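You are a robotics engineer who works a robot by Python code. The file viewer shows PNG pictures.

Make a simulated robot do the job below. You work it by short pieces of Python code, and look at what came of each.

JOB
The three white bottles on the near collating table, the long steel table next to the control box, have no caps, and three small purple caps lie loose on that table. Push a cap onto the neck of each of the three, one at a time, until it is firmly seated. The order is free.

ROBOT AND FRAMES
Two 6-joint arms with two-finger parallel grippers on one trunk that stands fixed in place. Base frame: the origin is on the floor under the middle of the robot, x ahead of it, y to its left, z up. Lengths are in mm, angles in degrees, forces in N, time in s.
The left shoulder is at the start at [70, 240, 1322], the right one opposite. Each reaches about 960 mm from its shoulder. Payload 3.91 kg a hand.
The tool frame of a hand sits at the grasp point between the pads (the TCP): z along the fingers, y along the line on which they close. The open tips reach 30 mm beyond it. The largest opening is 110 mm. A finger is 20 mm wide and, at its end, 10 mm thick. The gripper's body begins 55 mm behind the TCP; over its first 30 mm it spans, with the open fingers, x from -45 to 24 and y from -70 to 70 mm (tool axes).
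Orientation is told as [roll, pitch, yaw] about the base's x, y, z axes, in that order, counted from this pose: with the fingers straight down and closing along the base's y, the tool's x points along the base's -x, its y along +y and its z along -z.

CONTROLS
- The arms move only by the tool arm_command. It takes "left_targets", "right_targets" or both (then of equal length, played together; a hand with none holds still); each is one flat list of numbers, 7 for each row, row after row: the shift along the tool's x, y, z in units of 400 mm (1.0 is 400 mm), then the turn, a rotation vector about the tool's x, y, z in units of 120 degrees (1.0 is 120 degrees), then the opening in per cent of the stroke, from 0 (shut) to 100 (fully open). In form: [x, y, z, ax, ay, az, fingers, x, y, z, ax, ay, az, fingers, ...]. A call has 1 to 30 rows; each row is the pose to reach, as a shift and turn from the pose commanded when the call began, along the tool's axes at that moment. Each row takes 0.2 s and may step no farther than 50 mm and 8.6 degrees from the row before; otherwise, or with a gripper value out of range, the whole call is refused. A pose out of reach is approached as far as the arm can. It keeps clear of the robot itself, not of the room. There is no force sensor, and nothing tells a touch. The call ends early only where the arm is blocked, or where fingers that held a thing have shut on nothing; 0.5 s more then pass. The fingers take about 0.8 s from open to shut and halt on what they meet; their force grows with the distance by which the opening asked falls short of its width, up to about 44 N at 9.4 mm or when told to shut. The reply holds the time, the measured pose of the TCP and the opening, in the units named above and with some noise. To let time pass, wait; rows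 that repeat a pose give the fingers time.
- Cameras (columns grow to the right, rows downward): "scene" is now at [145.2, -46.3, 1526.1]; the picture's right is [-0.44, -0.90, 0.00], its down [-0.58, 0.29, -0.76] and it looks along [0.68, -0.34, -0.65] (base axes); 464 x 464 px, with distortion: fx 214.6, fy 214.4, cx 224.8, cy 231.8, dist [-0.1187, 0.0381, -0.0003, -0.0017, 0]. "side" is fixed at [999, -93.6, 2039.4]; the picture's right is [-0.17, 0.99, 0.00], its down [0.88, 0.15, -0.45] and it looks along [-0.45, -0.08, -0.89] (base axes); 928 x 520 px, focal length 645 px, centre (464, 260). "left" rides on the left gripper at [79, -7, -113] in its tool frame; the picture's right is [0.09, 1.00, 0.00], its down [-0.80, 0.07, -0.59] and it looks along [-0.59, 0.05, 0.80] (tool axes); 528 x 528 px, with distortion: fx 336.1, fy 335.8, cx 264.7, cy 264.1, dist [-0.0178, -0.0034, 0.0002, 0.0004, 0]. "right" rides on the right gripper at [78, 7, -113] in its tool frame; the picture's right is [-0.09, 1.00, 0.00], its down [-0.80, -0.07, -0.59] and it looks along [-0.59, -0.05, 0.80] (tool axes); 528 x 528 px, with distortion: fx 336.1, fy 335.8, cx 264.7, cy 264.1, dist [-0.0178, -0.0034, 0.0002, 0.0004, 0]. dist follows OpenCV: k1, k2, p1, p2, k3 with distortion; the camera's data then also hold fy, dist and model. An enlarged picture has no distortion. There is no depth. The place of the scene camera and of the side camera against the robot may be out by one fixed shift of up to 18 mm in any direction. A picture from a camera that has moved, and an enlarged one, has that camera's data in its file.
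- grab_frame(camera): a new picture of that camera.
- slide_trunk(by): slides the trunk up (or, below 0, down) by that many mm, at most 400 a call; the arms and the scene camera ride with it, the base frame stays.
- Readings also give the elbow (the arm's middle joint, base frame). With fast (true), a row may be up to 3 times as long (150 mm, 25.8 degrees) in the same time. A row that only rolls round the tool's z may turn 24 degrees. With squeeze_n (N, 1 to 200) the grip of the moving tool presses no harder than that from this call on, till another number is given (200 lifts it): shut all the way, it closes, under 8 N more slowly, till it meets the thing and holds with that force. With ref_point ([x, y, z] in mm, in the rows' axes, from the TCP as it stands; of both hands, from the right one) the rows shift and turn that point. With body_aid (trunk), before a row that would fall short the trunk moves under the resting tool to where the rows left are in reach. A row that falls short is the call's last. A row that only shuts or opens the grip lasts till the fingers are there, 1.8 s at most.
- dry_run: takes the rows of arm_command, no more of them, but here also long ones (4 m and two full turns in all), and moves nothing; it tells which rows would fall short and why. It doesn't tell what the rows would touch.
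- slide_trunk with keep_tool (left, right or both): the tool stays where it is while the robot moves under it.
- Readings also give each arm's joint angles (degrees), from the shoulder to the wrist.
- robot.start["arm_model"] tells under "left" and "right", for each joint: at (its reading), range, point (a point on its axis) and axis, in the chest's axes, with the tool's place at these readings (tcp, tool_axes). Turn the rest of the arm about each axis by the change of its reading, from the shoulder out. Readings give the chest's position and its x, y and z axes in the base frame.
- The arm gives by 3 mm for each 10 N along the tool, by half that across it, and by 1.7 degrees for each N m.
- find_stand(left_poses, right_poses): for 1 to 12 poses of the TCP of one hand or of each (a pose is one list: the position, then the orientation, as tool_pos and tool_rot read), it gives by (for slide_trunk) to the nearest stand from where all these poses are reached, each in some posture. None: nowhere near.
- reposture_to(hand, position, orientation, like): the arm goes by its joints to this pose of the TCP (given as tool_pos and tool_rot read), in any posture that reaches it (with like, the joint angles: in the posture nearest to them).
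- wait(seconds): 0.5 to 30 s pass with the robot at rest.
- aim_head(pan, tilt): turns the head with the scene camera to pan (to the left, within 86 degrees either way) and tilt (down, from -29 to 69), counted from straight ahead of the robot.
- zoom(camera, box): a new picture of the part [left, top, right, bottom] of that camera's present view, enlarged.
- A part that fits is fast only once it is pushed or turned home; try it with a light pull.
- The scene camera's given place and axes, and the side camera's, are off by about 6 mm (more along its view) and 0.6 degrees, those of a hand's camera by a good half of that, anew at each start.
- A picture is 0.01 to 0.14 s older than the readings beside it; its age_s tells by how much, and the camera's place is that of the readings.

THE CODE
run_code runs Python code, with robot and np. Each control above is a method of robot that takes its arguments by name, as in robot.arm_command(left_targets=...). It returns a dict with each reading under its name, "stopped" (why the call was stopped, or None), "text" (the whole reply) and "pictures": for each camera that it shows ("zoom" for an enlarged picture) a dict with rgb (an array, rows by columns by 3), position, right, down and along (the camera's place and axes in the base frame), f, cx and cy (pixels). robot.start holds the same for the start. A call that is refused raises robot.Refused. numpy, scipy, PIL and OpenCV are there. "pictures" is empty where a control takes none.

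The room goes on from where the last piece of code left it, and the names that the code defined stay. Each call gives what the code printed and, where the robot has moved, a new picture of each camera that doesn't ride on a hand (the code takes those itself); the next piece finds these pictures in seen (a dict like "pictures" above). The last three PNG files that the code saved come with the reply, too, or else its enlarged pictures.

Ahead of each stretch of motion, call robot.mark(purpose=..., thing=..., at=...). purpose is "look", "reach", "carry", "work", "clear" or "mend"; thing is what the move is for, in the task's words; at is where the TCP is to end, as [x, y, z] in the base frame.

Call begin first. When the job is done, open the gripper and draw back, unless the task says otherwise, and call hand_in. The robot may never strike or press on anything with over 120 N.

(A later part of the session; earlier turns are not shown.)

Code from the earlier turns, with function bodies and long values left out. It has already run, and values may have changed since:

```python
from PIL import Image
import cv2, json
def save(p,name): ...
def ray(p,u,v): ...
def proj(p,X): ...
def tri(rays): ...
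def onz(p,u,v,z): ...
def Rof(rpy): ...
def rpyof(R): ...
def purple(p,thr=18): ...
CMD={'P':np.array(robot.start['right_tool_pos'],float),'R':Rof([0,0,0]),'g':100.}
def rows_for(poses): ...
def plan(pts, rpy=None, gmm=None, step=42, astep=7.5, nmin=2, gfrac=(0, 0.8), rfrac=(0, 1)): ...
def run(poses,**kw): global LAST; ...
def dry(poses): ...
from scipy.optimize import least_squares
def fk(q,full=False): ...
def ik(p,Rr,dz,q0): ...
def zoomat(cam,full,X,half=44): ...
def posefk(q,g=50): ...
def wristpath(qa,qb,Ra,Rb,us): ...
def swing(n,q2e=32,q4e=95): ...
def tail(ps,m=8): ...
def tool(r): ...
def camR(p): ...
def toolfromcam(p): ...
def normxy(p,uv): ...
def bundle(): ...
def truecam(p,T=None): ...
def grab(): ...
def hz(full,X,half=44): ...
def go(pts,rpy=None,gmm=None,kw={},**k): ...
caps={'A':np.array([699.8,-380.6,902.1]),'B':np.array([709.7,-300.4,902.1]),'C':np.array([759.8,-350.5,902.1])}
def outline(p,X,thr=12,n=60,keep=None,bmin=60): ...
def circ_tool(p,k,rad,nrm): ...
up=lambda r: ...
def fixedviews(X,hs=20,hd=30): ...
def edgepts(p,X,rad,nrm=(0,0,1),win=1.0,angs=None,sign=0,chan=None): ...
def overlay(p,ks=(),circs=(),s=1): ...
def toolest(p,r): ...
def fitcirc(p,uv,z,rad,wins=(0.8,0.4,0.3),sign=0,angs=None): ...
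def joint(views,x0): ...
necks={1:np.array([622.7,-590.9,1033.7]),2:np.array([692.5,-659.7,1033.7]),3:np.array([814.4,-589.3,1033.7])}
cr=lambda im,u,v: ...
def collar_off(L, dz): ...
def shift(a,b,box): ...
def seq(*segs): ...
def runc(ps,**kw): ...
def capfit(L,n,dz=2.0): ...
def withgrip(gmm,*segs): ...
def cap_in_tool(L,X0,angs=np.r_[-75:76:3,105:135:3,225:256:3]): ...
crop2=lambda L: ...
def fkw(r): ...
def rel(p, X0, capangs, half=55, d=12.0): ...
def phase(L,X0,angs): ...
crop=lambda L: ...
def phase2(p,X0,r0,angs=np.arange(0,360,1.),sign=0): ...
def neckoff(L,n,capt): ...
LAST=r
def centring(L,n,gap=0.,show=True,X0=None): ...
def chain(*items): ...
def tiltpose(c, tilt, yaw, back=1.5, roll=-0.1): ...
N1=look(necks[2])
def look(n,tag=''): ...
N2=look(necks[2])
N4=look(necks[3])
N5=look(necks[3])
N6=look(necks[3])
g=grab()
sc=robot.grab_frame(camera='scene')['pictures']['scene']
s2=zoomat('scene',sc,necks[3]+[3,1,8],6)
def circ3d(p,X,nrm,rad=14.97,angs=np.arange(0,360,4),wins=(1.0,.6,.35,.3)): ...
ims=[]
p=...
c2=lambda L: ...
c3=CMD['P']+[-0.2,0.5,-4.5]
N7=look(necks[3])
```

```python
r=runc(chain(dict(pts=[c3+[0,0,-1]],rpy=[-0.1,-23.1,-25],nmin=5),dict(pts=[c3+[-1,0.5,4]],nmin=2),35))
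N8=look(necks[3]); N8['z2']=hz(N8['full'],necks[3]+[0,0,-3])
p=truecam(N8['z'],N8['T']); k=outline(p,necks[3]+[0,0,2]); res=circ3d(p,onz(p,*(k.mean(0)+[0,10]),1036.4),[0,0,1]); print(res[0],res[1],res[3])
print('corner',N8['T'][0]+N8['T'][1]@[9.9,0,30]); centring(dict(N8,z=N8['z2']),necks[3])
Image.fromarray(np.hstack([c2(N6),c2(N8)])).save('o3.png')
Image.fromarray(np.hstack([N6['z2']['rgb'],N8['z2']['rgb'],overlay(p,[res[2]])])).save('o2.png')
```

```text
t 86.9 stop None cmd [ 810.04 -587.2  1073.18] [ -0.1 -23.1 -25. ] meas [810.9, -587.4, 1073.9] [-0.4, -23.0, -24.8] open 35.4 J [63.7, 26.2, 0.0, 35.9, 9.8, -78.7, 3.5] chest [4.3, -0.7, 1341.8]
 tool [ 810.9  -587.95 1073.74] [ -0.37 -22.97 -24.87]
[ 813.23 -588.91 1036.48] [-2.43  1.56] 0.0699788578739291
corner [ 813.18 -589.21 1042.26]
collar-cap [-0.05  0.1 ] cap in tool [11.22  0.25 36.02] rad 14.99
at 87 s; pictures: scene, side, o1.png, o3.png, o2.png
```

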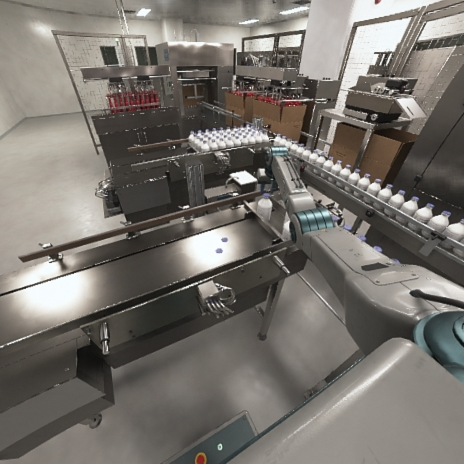

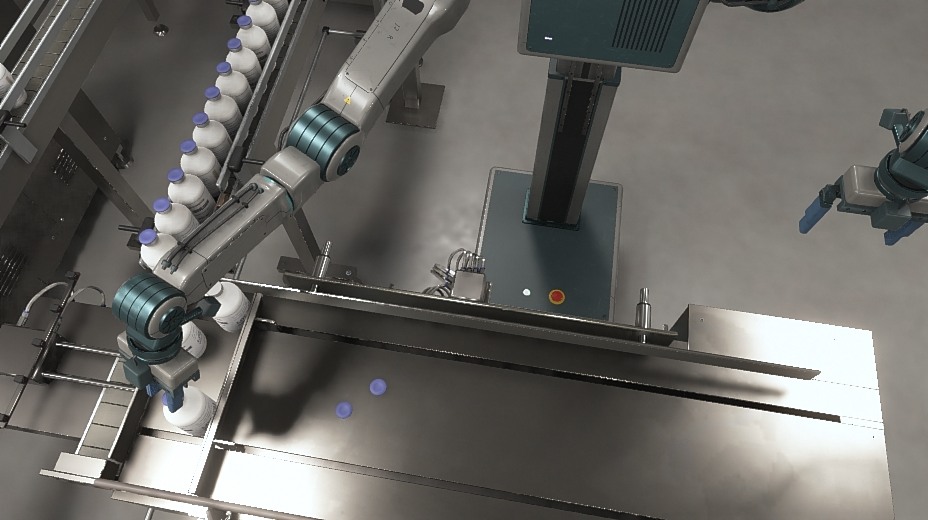

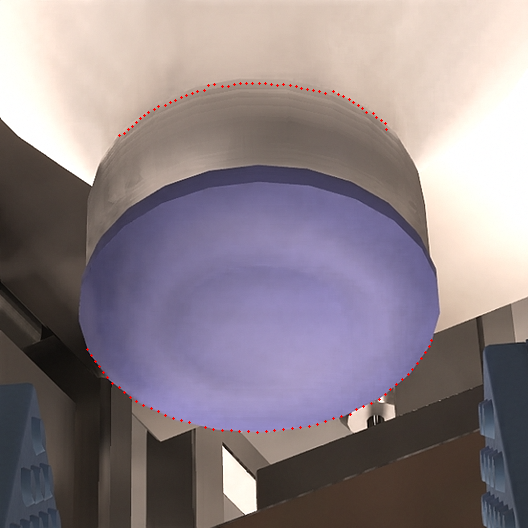

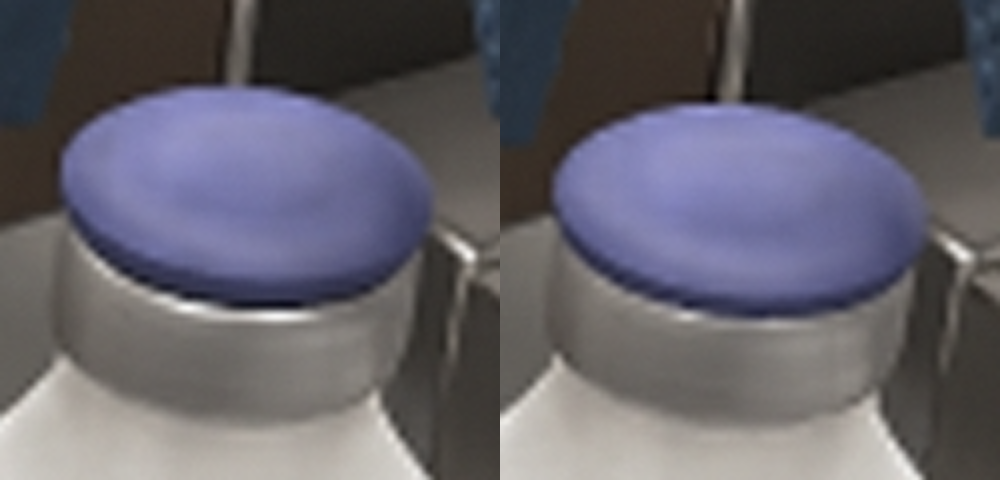

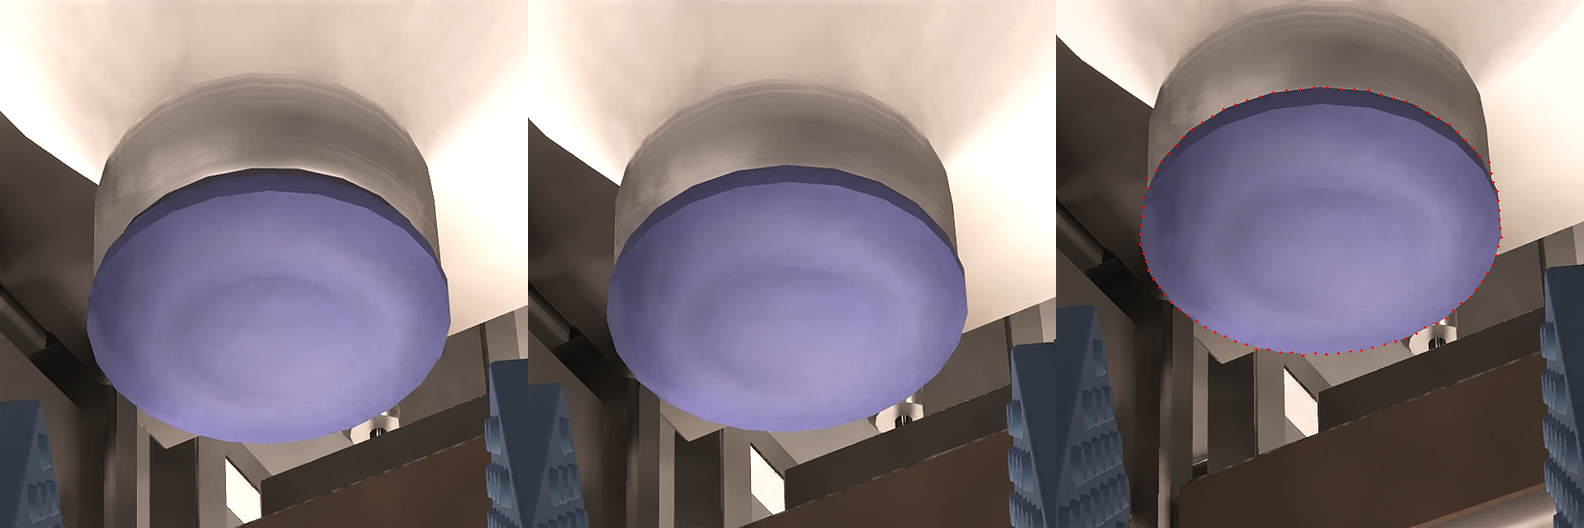

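```python
r=runc(chain(dict(pts=[CMD['P']+CMD['R']@np.array([3.5,0.25,6.8])],nmin=3),0),squeeze_n=8)
N9=look(necks[3]); centring(N9,necks[3]); print('outline',shift(N8['side'],N9['side'],(370,430,560,515)))
r=runc(plan([CMD['P']+[0,0,3.5]],nmin=3))
N10=look(necks[3]); centring(N10,necks[3]+[0,0,N10['T'][0][2]-N9['T'][0][2]]); print('outline',shift(N9['side'],N10['side'],(370,430,560,515)),'scene',shift(N9['scene'],N10['scene'],(110,300,300,450)))
Image.fromarray(np.hstack([N9['z']['rgb'],N10['z']['rgb']])).save('o2.png')
```

```text
t 88.5 stop None cmd [ 809.64 -586.75 1065.56] [ -0.1 -23.1 -25. ] meas [810.6, -586.9, 1067.0] [-0.4, -23.0, -24.8] open 29.3 J [63.4, 26.1, 0.0, 35.3, 9.9, -77.9, 3.5] chest [4.1, -0.8, 1341.9]
 tool [ 809.82 -587.38 1067.08] [ -0.4  -22.94 -24.83]
collar-cap [ 0.5  -1.63] cap in tool [ 9.06  1.49 29.69] rad 14.57
outline (array([-0.57, -0.77]), 0.997)
t 90.8 stop stopped in row 3 (right hand): the held thing left the tool; the commanded pose is now the measured one cmd [ 809.64 -586.75 1069.06] [ -0.1 -23.1 -25. ] meas [809.2, -586.4, 1069.2] [0.0, -23.1, -24.9] open 12.0 J [63.3, 26.2, 0.0, 36.1, 10.4, -78.3, 3.5] chest [4.1, -0.5, 1341.8]
 tool [ 809.55 -586.28 1069.77] [  0.   -23.07 -24.92]
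collar-cap [ 1.1  -0.42] cap in tool [10.8  -0.25 28.97] rad 13.16
outline (array([-0.11,  0.27]), 0.932) scene (array([-0.23,  0.17]), 0.976)
at 91 s; pictures: scene, side, o3.png, o1.png, o2.png
```

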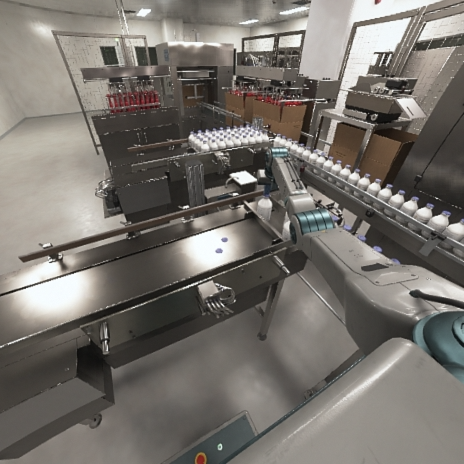

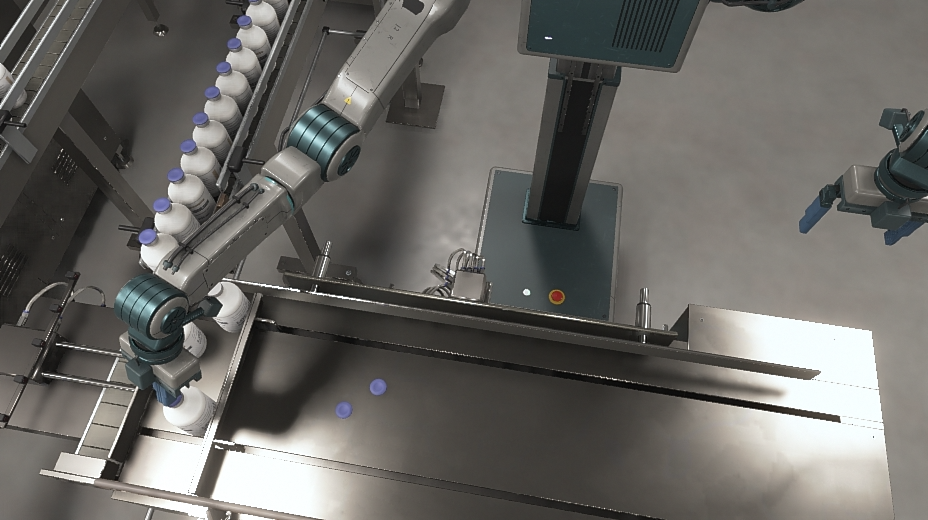

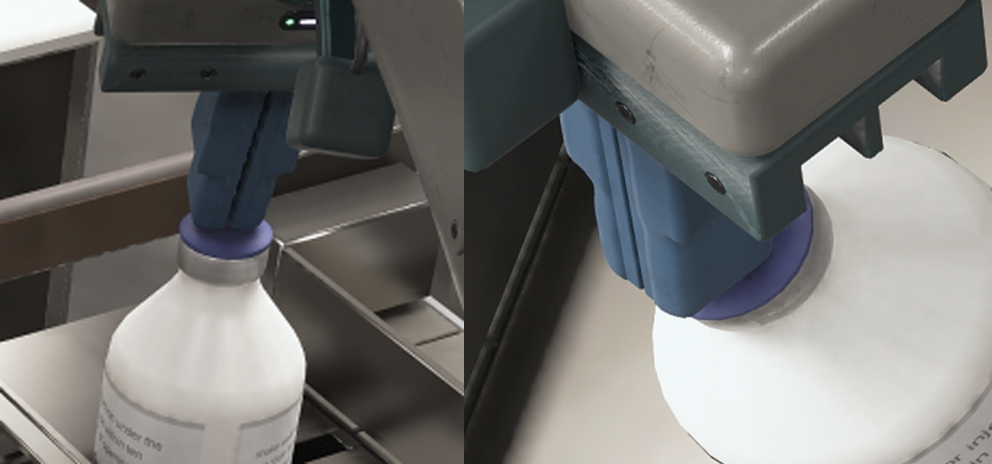

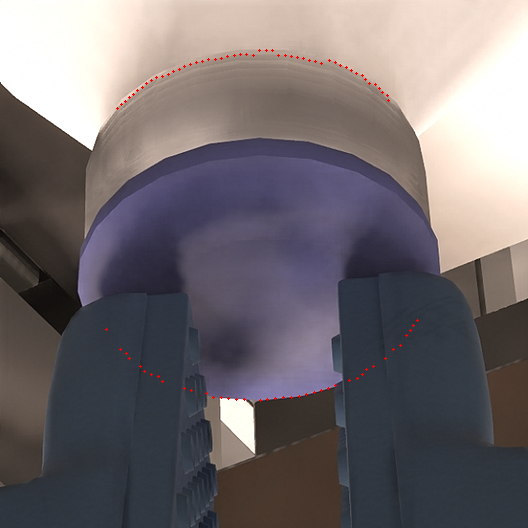

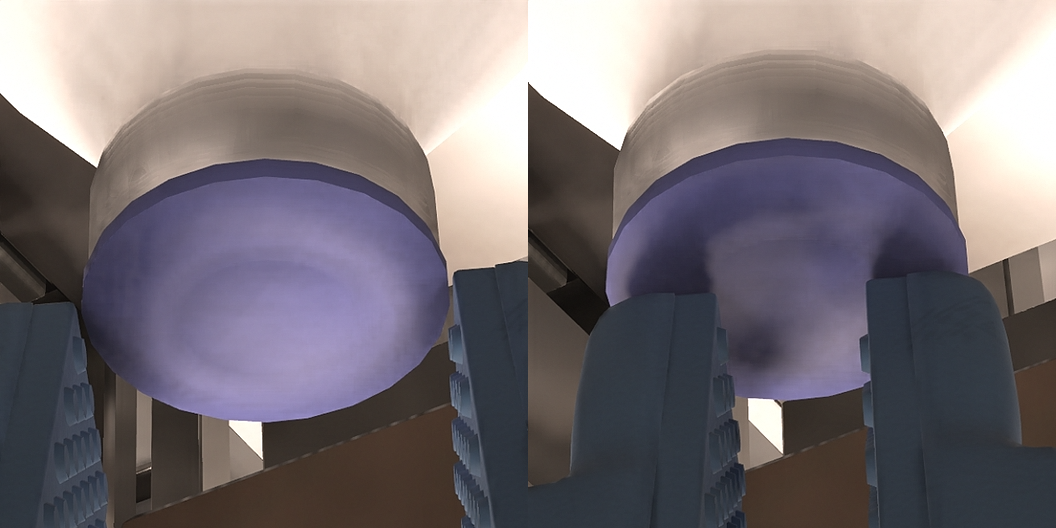

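```python
CMD['P']=np.array([809.4,-586.4,1069.5]); CMD['R']=Rof([0,-23.07,-24.92]); CMD['g']=0.
robot.mark(purpose='reach',thing='second purple cap',at=[759.7,-350.6,930])
ps=plan([[808,-584,1135],[765,-400,1085],[759.7,-350.6,1030],[759.7,-350.6,938]],rpy=[-0.1,-0.1,-25],gmm=42,gfrac=(0.15,0.7),rfrac=(0.08,0.85))
q=np.array(LAST['right_joint angles'])
for p,Rr,g in ps:
    q,e,el=ik(p,Rr,20,q); print(p,round(g),q,el)
r=runc(ps,squeeze_n=200)
def lookcap(c):
    L=look(c); p=truecam(L['z'],L['T']); X,rad,K=fitcirc(p,proj(p,c)[0],c[2],14.97,wins=(2,1,.5,.35)); res=circ3d(p,X,[0,0,1],wins=(.35,.3))
    print('cap',X,round(rad,2),'3d',res[0],res[1],'in tool',L['T'][1].T@(X-L['T'][0]),L['T'][1].T@(res[0]-L['T'][0])); Image.fromarray(overlay(p,[res[2]])).save('o1.png'); return L,X,res[0]
Q1,X,X3=lookcap(caps['C'])
```

```text
[ 809.   -585.13 1076.87] 0 [ 64.1   26.03   0.    34.97   9.89 -78.27   3.43] [ 410.89 -419.29 1200.29]
[ 805.3  -570.18 1092.42] 2 [ 62.58  25.51   0.    40.72   9.86 -82.69   5.  ] [ 408.42 -415.99 1190.57]
[ 797.07 -534.76 1098.06] 9 [ 60.89  23.52   0.    46.4    9.16 -89.69   7.57] [ 408.95 -403.04 1177.79]
[ 788.15 -494.87 1092.45] 15 [ 58.99  20.94   0.    50.81   8.36 -95.53  10.23] [ 409.29 -385.95 1163.02]
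[ 779.85 -456.41 1079.96] 21 [ 57.28  18.19   0.    53.53   7.55 -99.89  12.63] [ 409.35 -367.38 1149.44]
[ 772.37 -420.29 1061.46] 27 [  55.75   15.41    0.     54.66    6.8  -102.82   14.78] [ 408.82 -348.33 1137.2 ]
[ 766.11 -388.34 1036.16] 34 [  54.44   12.82    0.     53.93    6.24 -104.12   16.6 ] [ 407.73 -330.38 1126.9 ]
[ 761.79 -364.3  1003.05] 38 [  53.66   10.79    0.     50.56    6.04 -103.33   17.81] [ 407.17 -316.22 1120.6 ]
[ 760.01 -352.96  967.92] 38 [  52.74    9.71    0.     46.9     5.85 -100.03   18.27] [ 404.65 -308.57 1114.36]
[ 759.71 -350.73  945.51] 38 [ 52.14   9.37   0.    44.52   5.67 -97.05  18.27] [ 402.58 -306.2  1110.65]
[ 759.7 -350.6  938. ] 38 [ 52.03   9.3    0.    43.54   5.63 -95.96  18.23] [ 402.2  -305.72 1109.97]
t 94.5 stop None cmd [ 759.7 -350.6  938. ] [ -0.1  -0.1 -25. ] meas [759.2, -351.0, 935.7] [-0.1, -0.2, -25.1] open 42.1 J [51.3, 9.4, 0.0, 45.4, 5.8, -96.7, 18.4] chest [5.2, 1.1, 1340.2]
 tool [ 758.64 -350.83  936.05] [ -0.14  -0.16 -25.12]
cap [ 758.77 -350.27  902.1 ] 14.96 3d [ 758.69 -350.22  902.28] [ 0.28 -0.02] in tool [ 0.22  0.65 33.95] [ 0.31  0.66 33.77]
at 95 s; pictures: scene, side, o2.png, o3.png, o1.png
```

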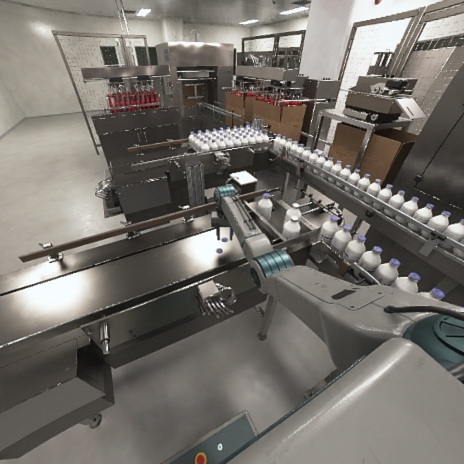

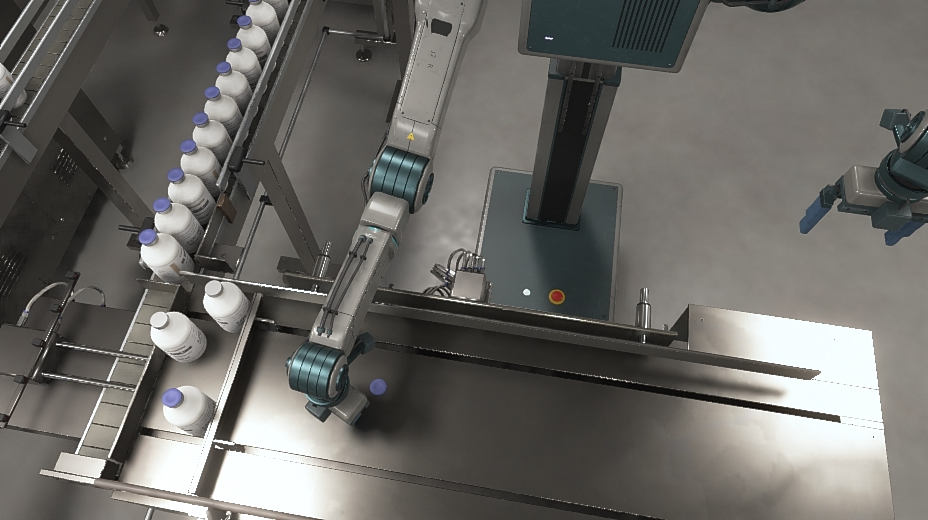

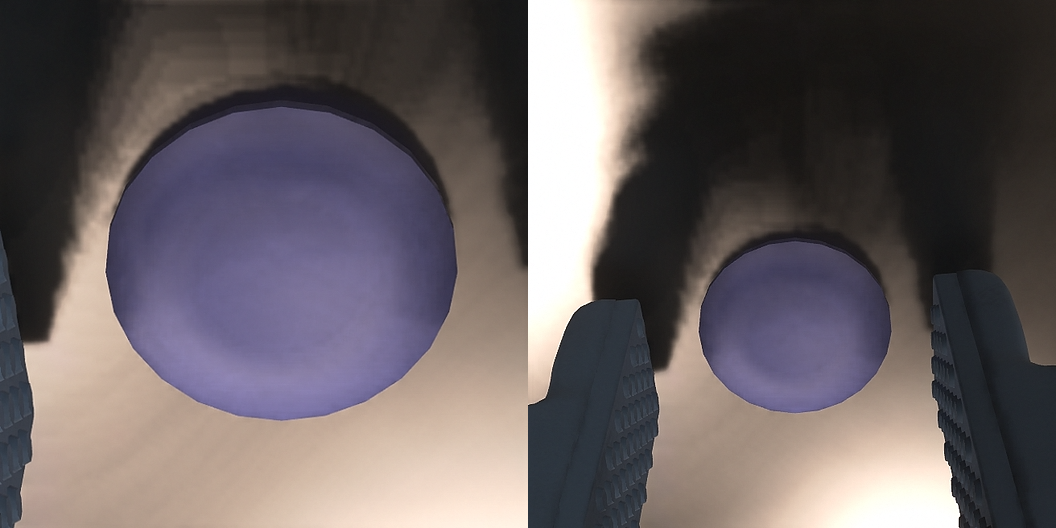

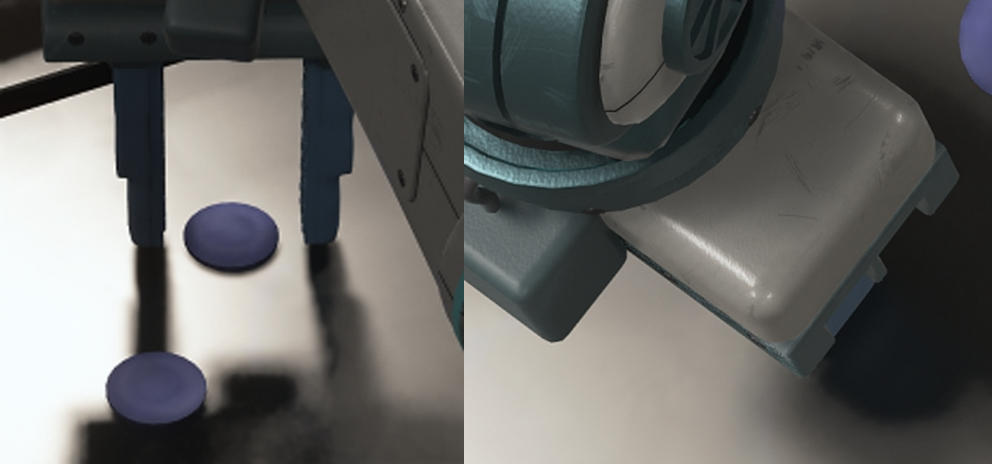

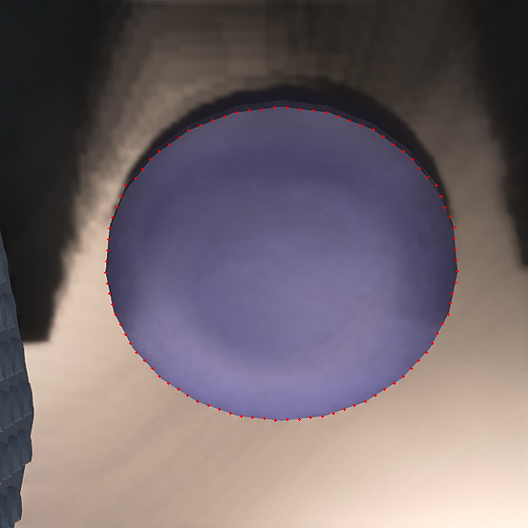

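```python
r=runc(plan([CMD['P']+CMD['R']@np.array([0.25,0.6,5.6])],gmm=36,nmin=3))
Q2,X,X3=lookcap(caps['C']); zt=(Q2['T'][1].T@(X3-Q2['T'][0]))[2]
if zt<29.0:
    r=runc(chain(0),squeeze_n=35)
    Q3,X,X3=lookcap(caps['C'])
```

```text
t 95.5 stop None cmd [ 759.73 -349.96  932.4 ] [ -0.1  -0.1 -25. ] meas [760.2, -350.0, 931.4] [-0.2, -0.2, -25.0] open 37.0 J [51.4, 9.3, 0.0, 44.6, 5.7, -96.0, 18.4] chest [5.3, 1.0, 1340.2]
 tool [ 759.81 -350.49  931.77] [ -0.23  -0.18 -25.09]
cap [ 759.83 -350.17  902.1 ] 15.0 3d [ 759.65 -350.06  902.49] [0.19 0.1 ] in tool [ 0.21  0.41 29.67] [ 0.42  0.44 29.27]
at 96 s; pictures: scene, side, o2.png, o3.png, o1.png
```

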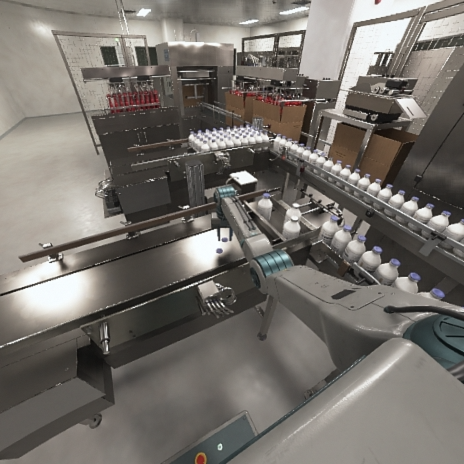

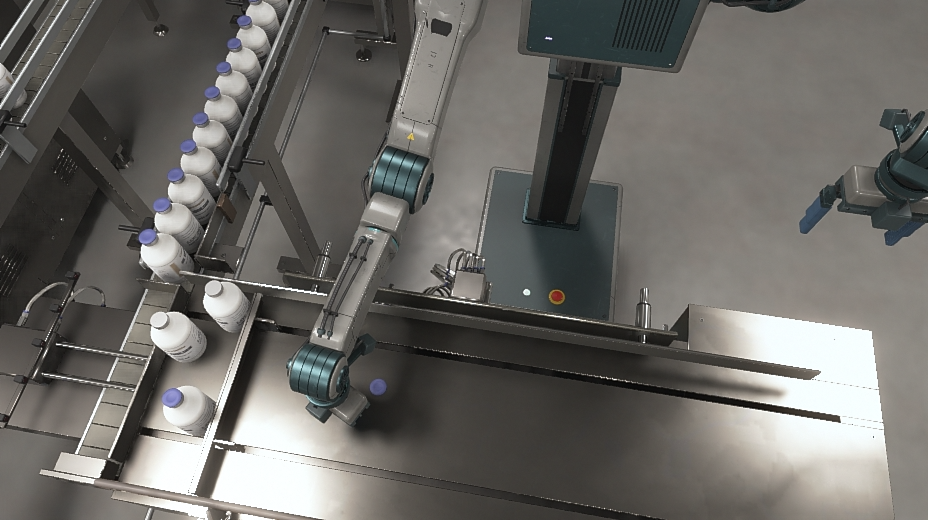

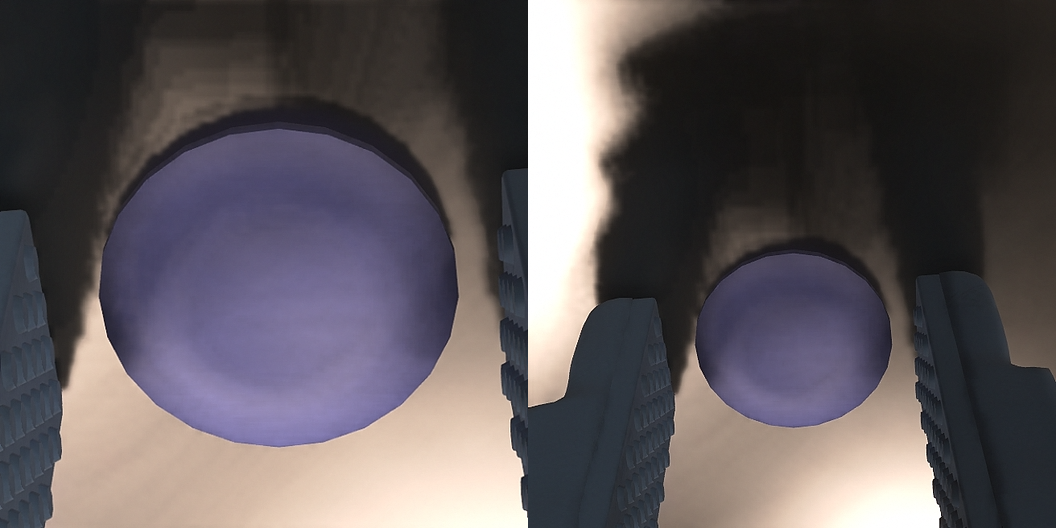

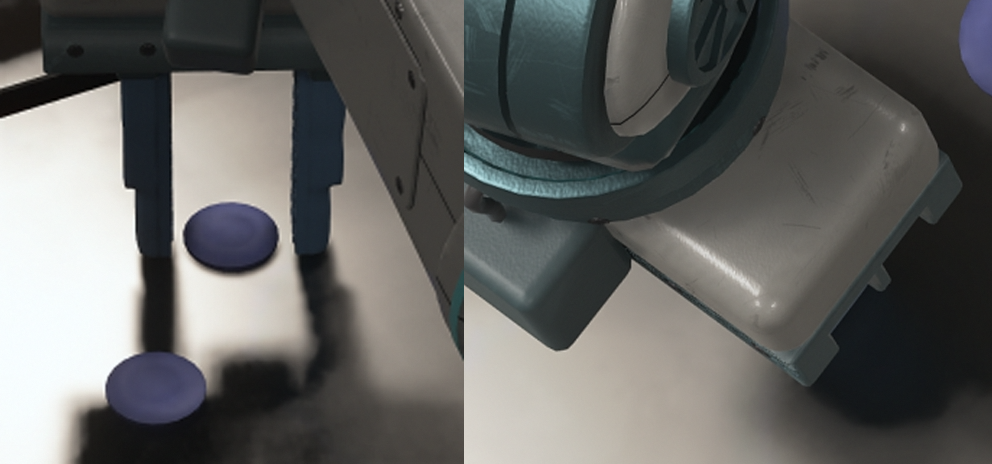

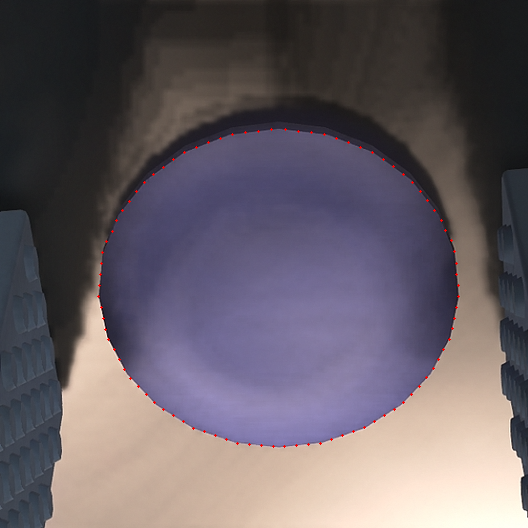

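```python
r=runc(chain(dict(pts=[CMD['P']+CMD['R']@np.array([0.2,0.3,0.9])],nmin=1),0),squeeze_n=35)
Q3,X,X3=lookcap(caps['C'])
```

```text
t 96.4 stop None cmd [ 759.68 -349.61  931.5 ] [ -0.1  -0.1 -25. ] meas [760.9, -349.7, 931.4] [-0.3, -0.1, -25.1] open 28.0 J [51.5, 9.2, 0.0, 44.1, 5.5, -95.8, 18.4] chest [5.0, 1.1, 1340.2]
 tool [ 760.48 -349.67  931.45] [ -0.27  -0.04 -25.12]
cap [ 760.38 -349.97  902.1 ] 15.11 3d [ 760.06 -349.74  902.79] [0.17 1.46] in tool [-0.02 -0.17 29.35] [ 0.37 -0.1  28.66]
at 96 s; pictures: scene, side, o2.png, o3.png, o1.png
```

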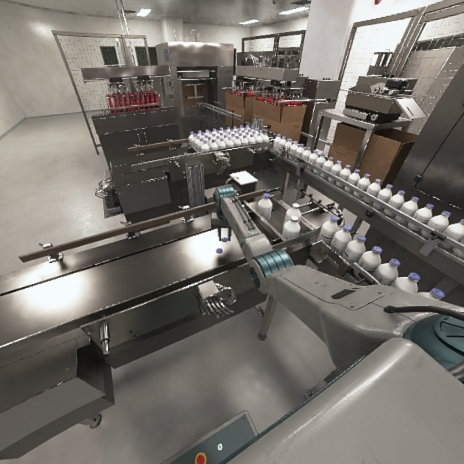

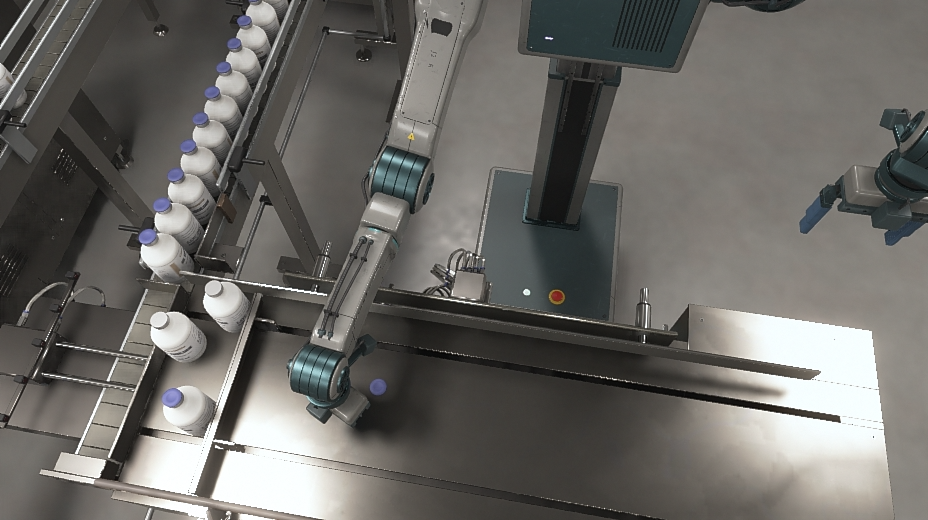

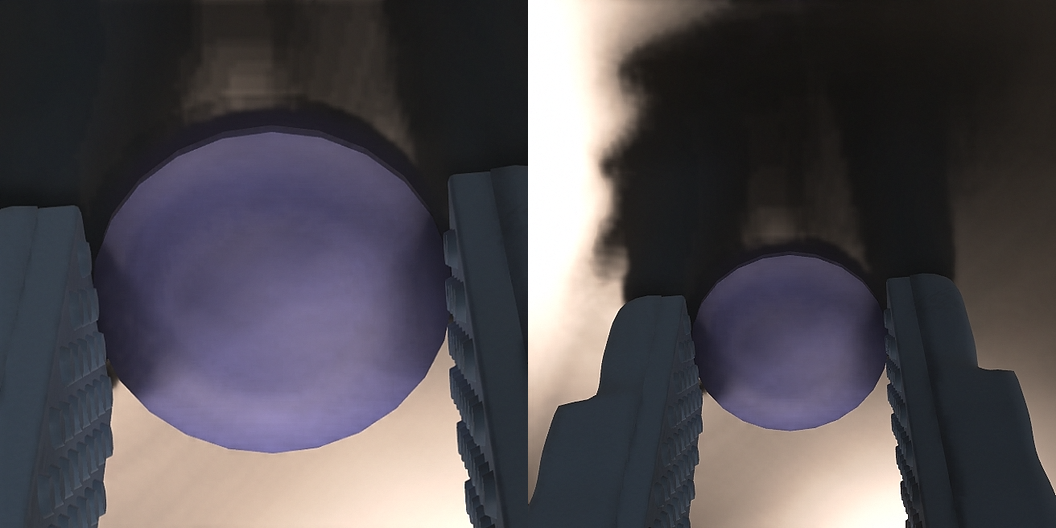

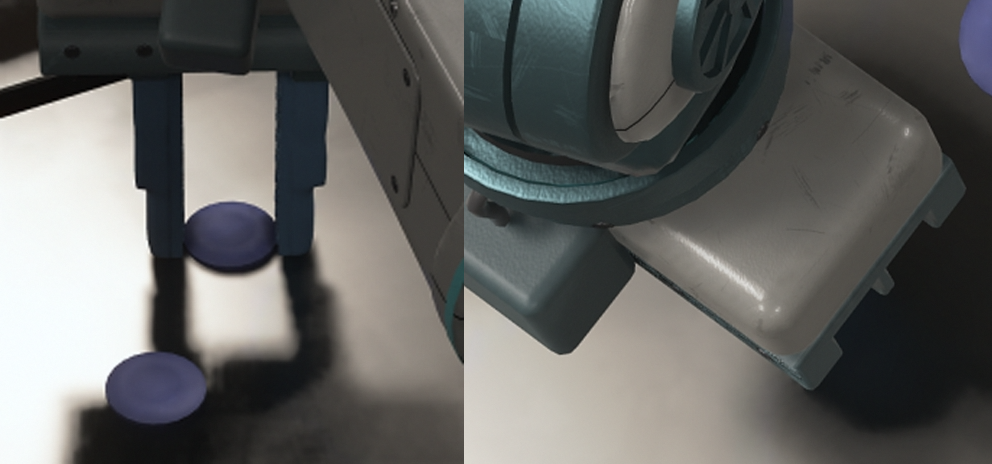

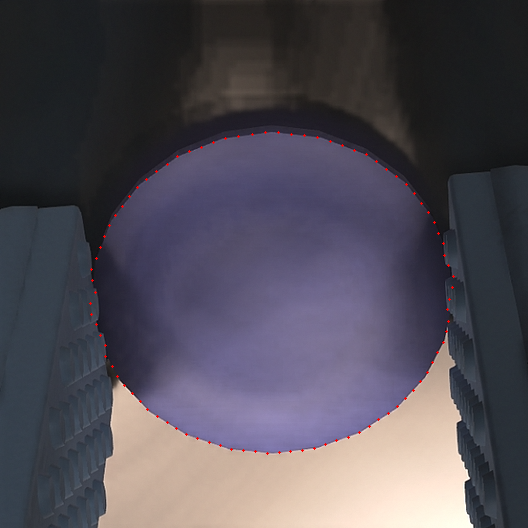

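```python
necks[2]=np.array([692.2,-659.6,1034.3]); CAPT=np.array([0.25,-0.1,28.9])
robot.mark(purpose='carry',thing='second purple cap',at=[692.4,-659.6,1065])
ps=plan([[760,-350,1060],[725,-520,1125],[693,-659,1112],[693.0,-659.3,1074.5]],rpy=[0.05,0,-25],step=38)
for p,Rr,g in ps: print(p)
r=runc(ps)
Q4=look(necks[2]); p=truecam(Q4['z'],Q4['T']); res=circ3d(p,Q4['T'][0]+Q4['T'][1]@CAPT,[0,0,1],wins=(.4,.3),angs=np.r_[-100:51:3,80:231:3]); print(Q4['T'][1].T@(res[0]-Q4['T'][0]),res[1]); d=neckoff(Q4,necks[2],CAPT)
```

```text
[ 759.67 -349.72  936.35]
[ 759.42 -351.15  950.83]
[ 758.22 -357.27  974.24]
[ 755.07 -372.74 1003.87]
[ 750.17 -396.38 1031.02]
[ 744.22 -424.7  1053.03]
[ 737.6  -455.93 1070.45]
[ 730.51 -489.02 1083.82]
[ 723.1  -523.31 1093.44]
[ 715.45 -558.39 1099.35]
[ 707.64 -593.87 1101.11]
[ 700.37 -626.52 1097.67]
[ 695.38 -648.72 1089.56]
[ 693.2  -658.39 1079.23]
[ 693.  -659.3 1074.5]
t 100.1 stop None cmd [ 693.  -659.3 1074.5] [  0.05   0.   -25.  ] meas [693.6, -663.0, 1074.0] [0.0, 0.0, -25.0] open 28.2 J [65.8, 35.2, 0.0, 30.4, 14.0, -99.9, -5.3] chest [4.6, -0.3, 1341.9]
 tool [ 693.42 -662.71 1073.9 ] [  0.04   0.07 -25.05]
[ 0.57 -0.12 28.25] [0.35 0.88]
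neck [ 692.04 -660.69 1034.3 ] neck-cap [ -1.09   1.97 -10.7 ]
at 100 s; pictures: scene, side, o2.png, o3.png, o1.png
```

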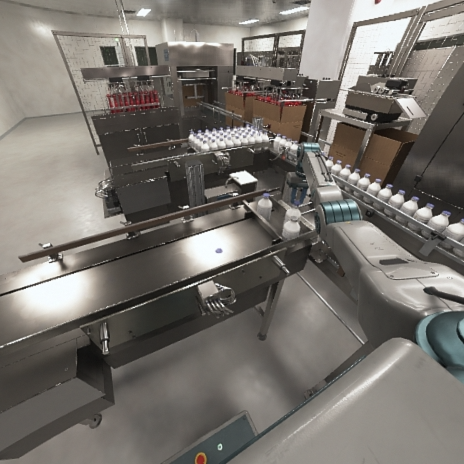

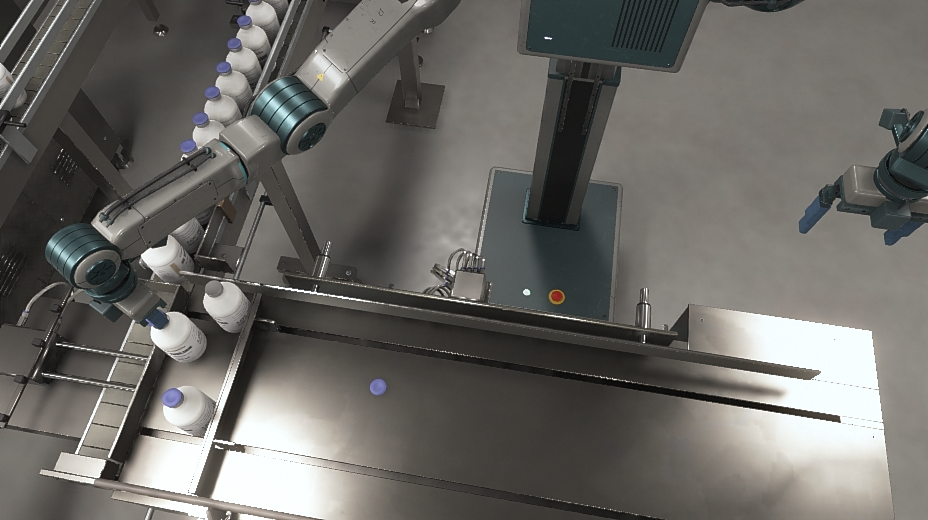

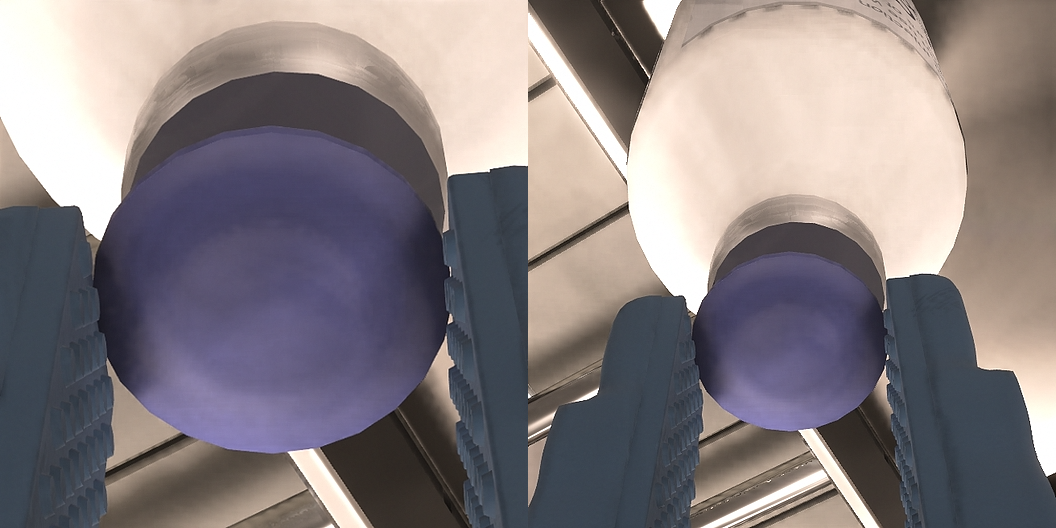

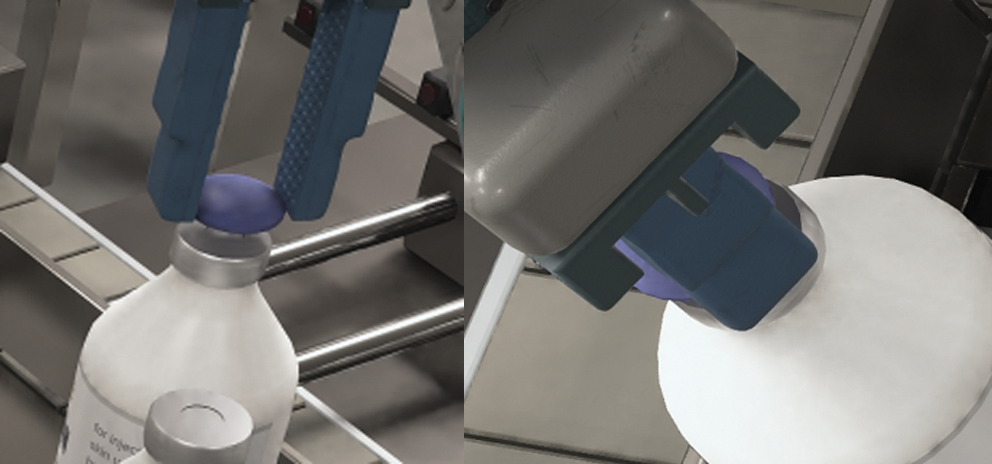

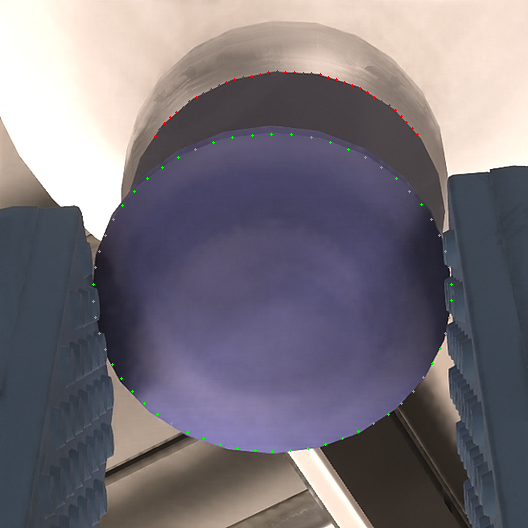

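```python
t=CMD['P']+[-1.2,2.0,0]
r=runc(plan([t+[0,0,-2],t+[0,0,-8.6]],nmin=4))
Q5=look(necks[2]); gap=(Q5['T'][0]+Q5['T'][1]@CAPT)[2]-1036.3; print('gap',gap); centring(Q5,necks[2],gap=max(gap,0)); print('outline',shift(Q4['side'],Q5['side'],(370,400,560,515)))
```

```text
t 101.8 stop None cmd [ 691.8 -657.3 1065.9] [  0.05   0.   -25.  ] meas [691.2, -658.0, 1064.8] [0.2, 0.0, -25.0] open 28.2 J [63.8, 35.3, 0.0, 32.7, 15.3, -100.4, -4.5] chest [4.7, -0.3, 1341.9]
 tool [ 690.78 -657.9  1065.73] [  0.18   0.08 -25.07]
gap 0.5336941664463666
collar-cap [-0.32 -0.97] cap in tool [ 0.05 -0.25 29.  ] rad 14.96
outline (array([ 0.02, -0.02]), 1.0)
at 102 s; pictures: scene, side, o2.png, o3.png, o1.png
```

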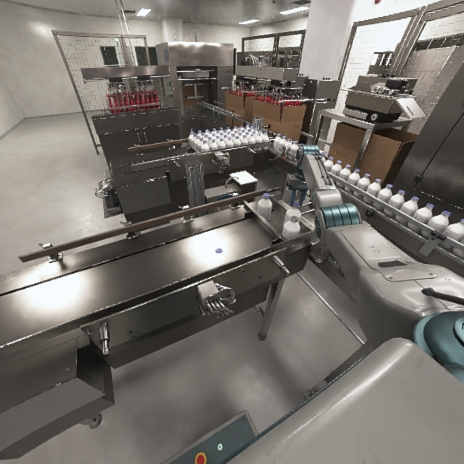

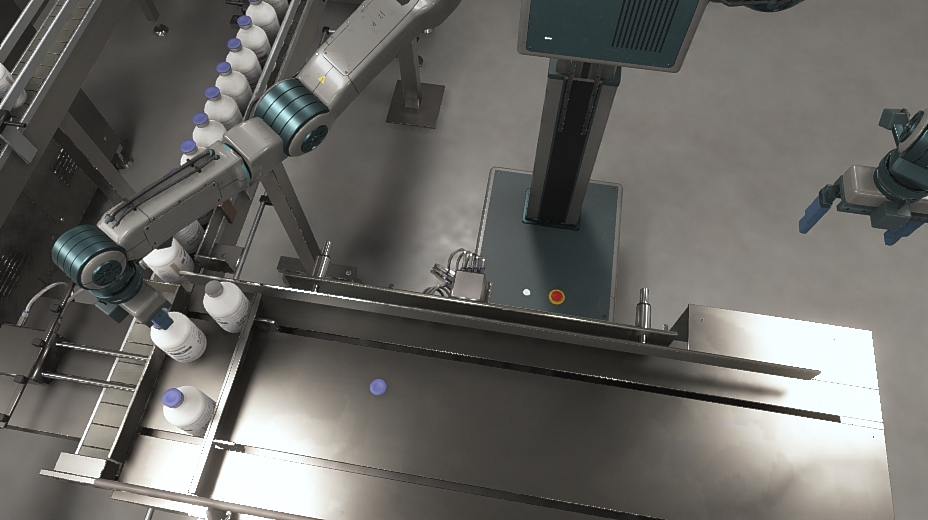

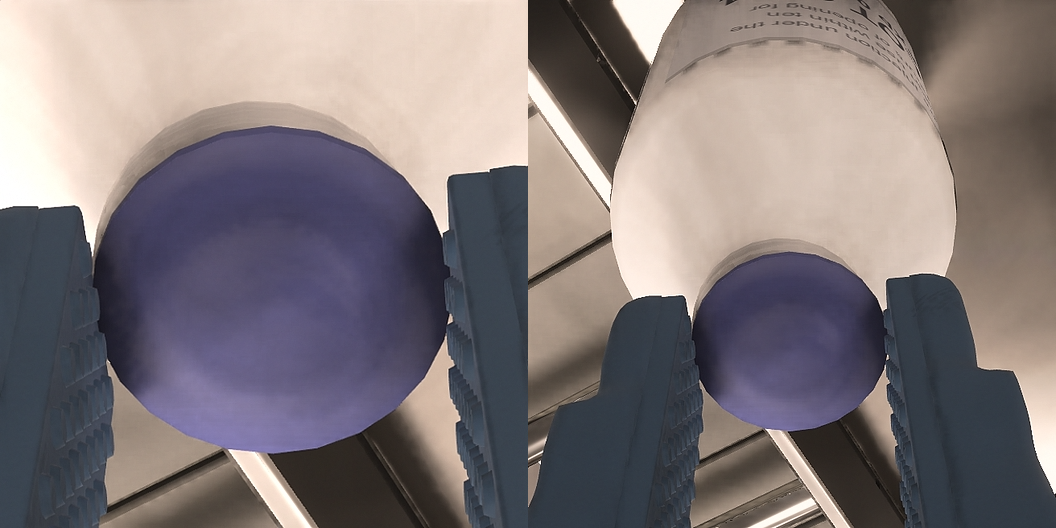

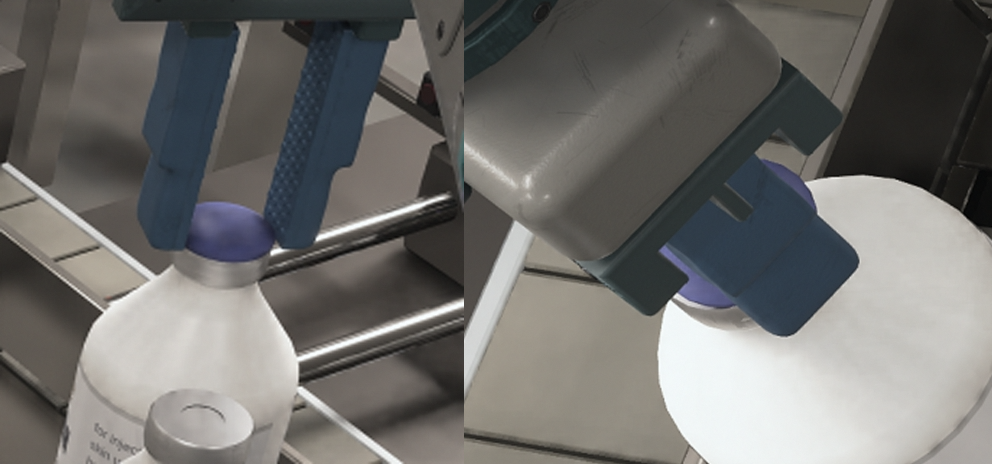

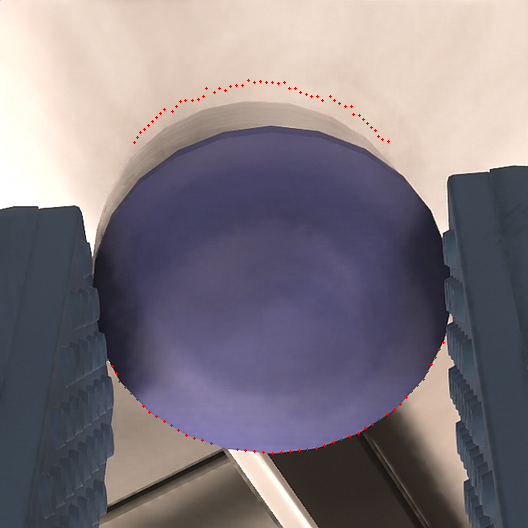

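```python
def centring(L,n,gap=0.,show=True,key='z'):
    p=truecam(L[key],L['T']); z=n[2]+1.9+gap; az=np.degrees(np.arctan2(*(p['position']-n)[[1,0]]))
    k=outline(p,np.r_[n[:2],z],bmin=30,thr=9,n=120); Q=np.array([onz(p,*u,z) for u in k]); h=np.array([np.cos(np.radians(az)),np.sin(np.radians(az))])
    c_=Q[:,:2].mean(0); Q=Q[(Q[:,:2]-c_)@h<2]
    s=least_squares(lambda x:np.linalg.norm(Q[:,:2]-x,axis=1)-15,c_,loss='cauchy',f_scale=.3)
    X,rad,K=fitcirc(p,proj(p,np.r_[s.x,z])[0],z,14.95,wins=(.8,.5,.35),angs=az+np.r_[103:258:3])
    Q=np.array([onz(p,*u,z) for u in K]); X[:2]=least_squares(lambda x:np.linalg.norm(Q[:,:2]-x,axis=1)-14.97,X[:2]).x
    Y=X-[0,0,11.55+gap]
    for w in (2.2,1.2,.6,.4):
        K2=edgepts(p,Y,14.35,win=w,sign=1,angs=az+np.r_[-50:51:2]); Q=np.array([onz(p,*u,Y[2]) for u in K2])
        s=least_squares(lambda x:np.linalg.norm(Q[:,:2]-x,axis=1)-14.35,Y[:2],loss='cauchy',f_scale=.2); Y=np.r_[s.x,Y[2]]
    if show: Image.fromarray(overlay(p,[K,K2])).save('o1.png')
    print('collar-cap',(Y-X)[:2],'cap in tool',L['T'][1].T@(X-L['T'][0]),'rad',round(rad,2)); return (Y-X)[:2],X
centring(Q5,necks[2],gap=.3)
r=runc(plan([CMD['P']+[0.8,-1.5,0.3]],nmin=2))
Q6=look(necks[2]); gap=(Q6['T'][0]+Q6['T'][1]@CAPT)[2]-1036.3; print('gap',gap); centring(Q6,necks[2],gap=max(gap,0)); print('outline',shift(Q4['side'],Q6['side'],(370,400,560,515)))
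```

```text
collar-cap [ 0.83 -1.7 ] cap in tool [-0.1  -0.26 29.23] rad 14.99
t 102.4 stop None cmd [ 692.6 -658.8 1066.2] [  0.05   0.   -25.  ] meas [692.0, -659.8, 1066.1] [0.2, 0.0, -25.1] open 28.2 J [64.5, 35.3, 0.0, 31.6, 14.9, -99.9, -4.9] chest [4.7, -0.3, 1341.9]
 tool [ 691.68 -659.29 1066.18] [  0.2    0.08 -25.13]
gap 0.980500437349292
collar-cap [0.07 0.15] cap in tool [ 0.05 -0.23 29.  ] rad 14.96
outline (array([-0.  , -0.01]), 1.0)
at 102 s; pictures: scene, side, o2.png, o3.png, o1.png
```

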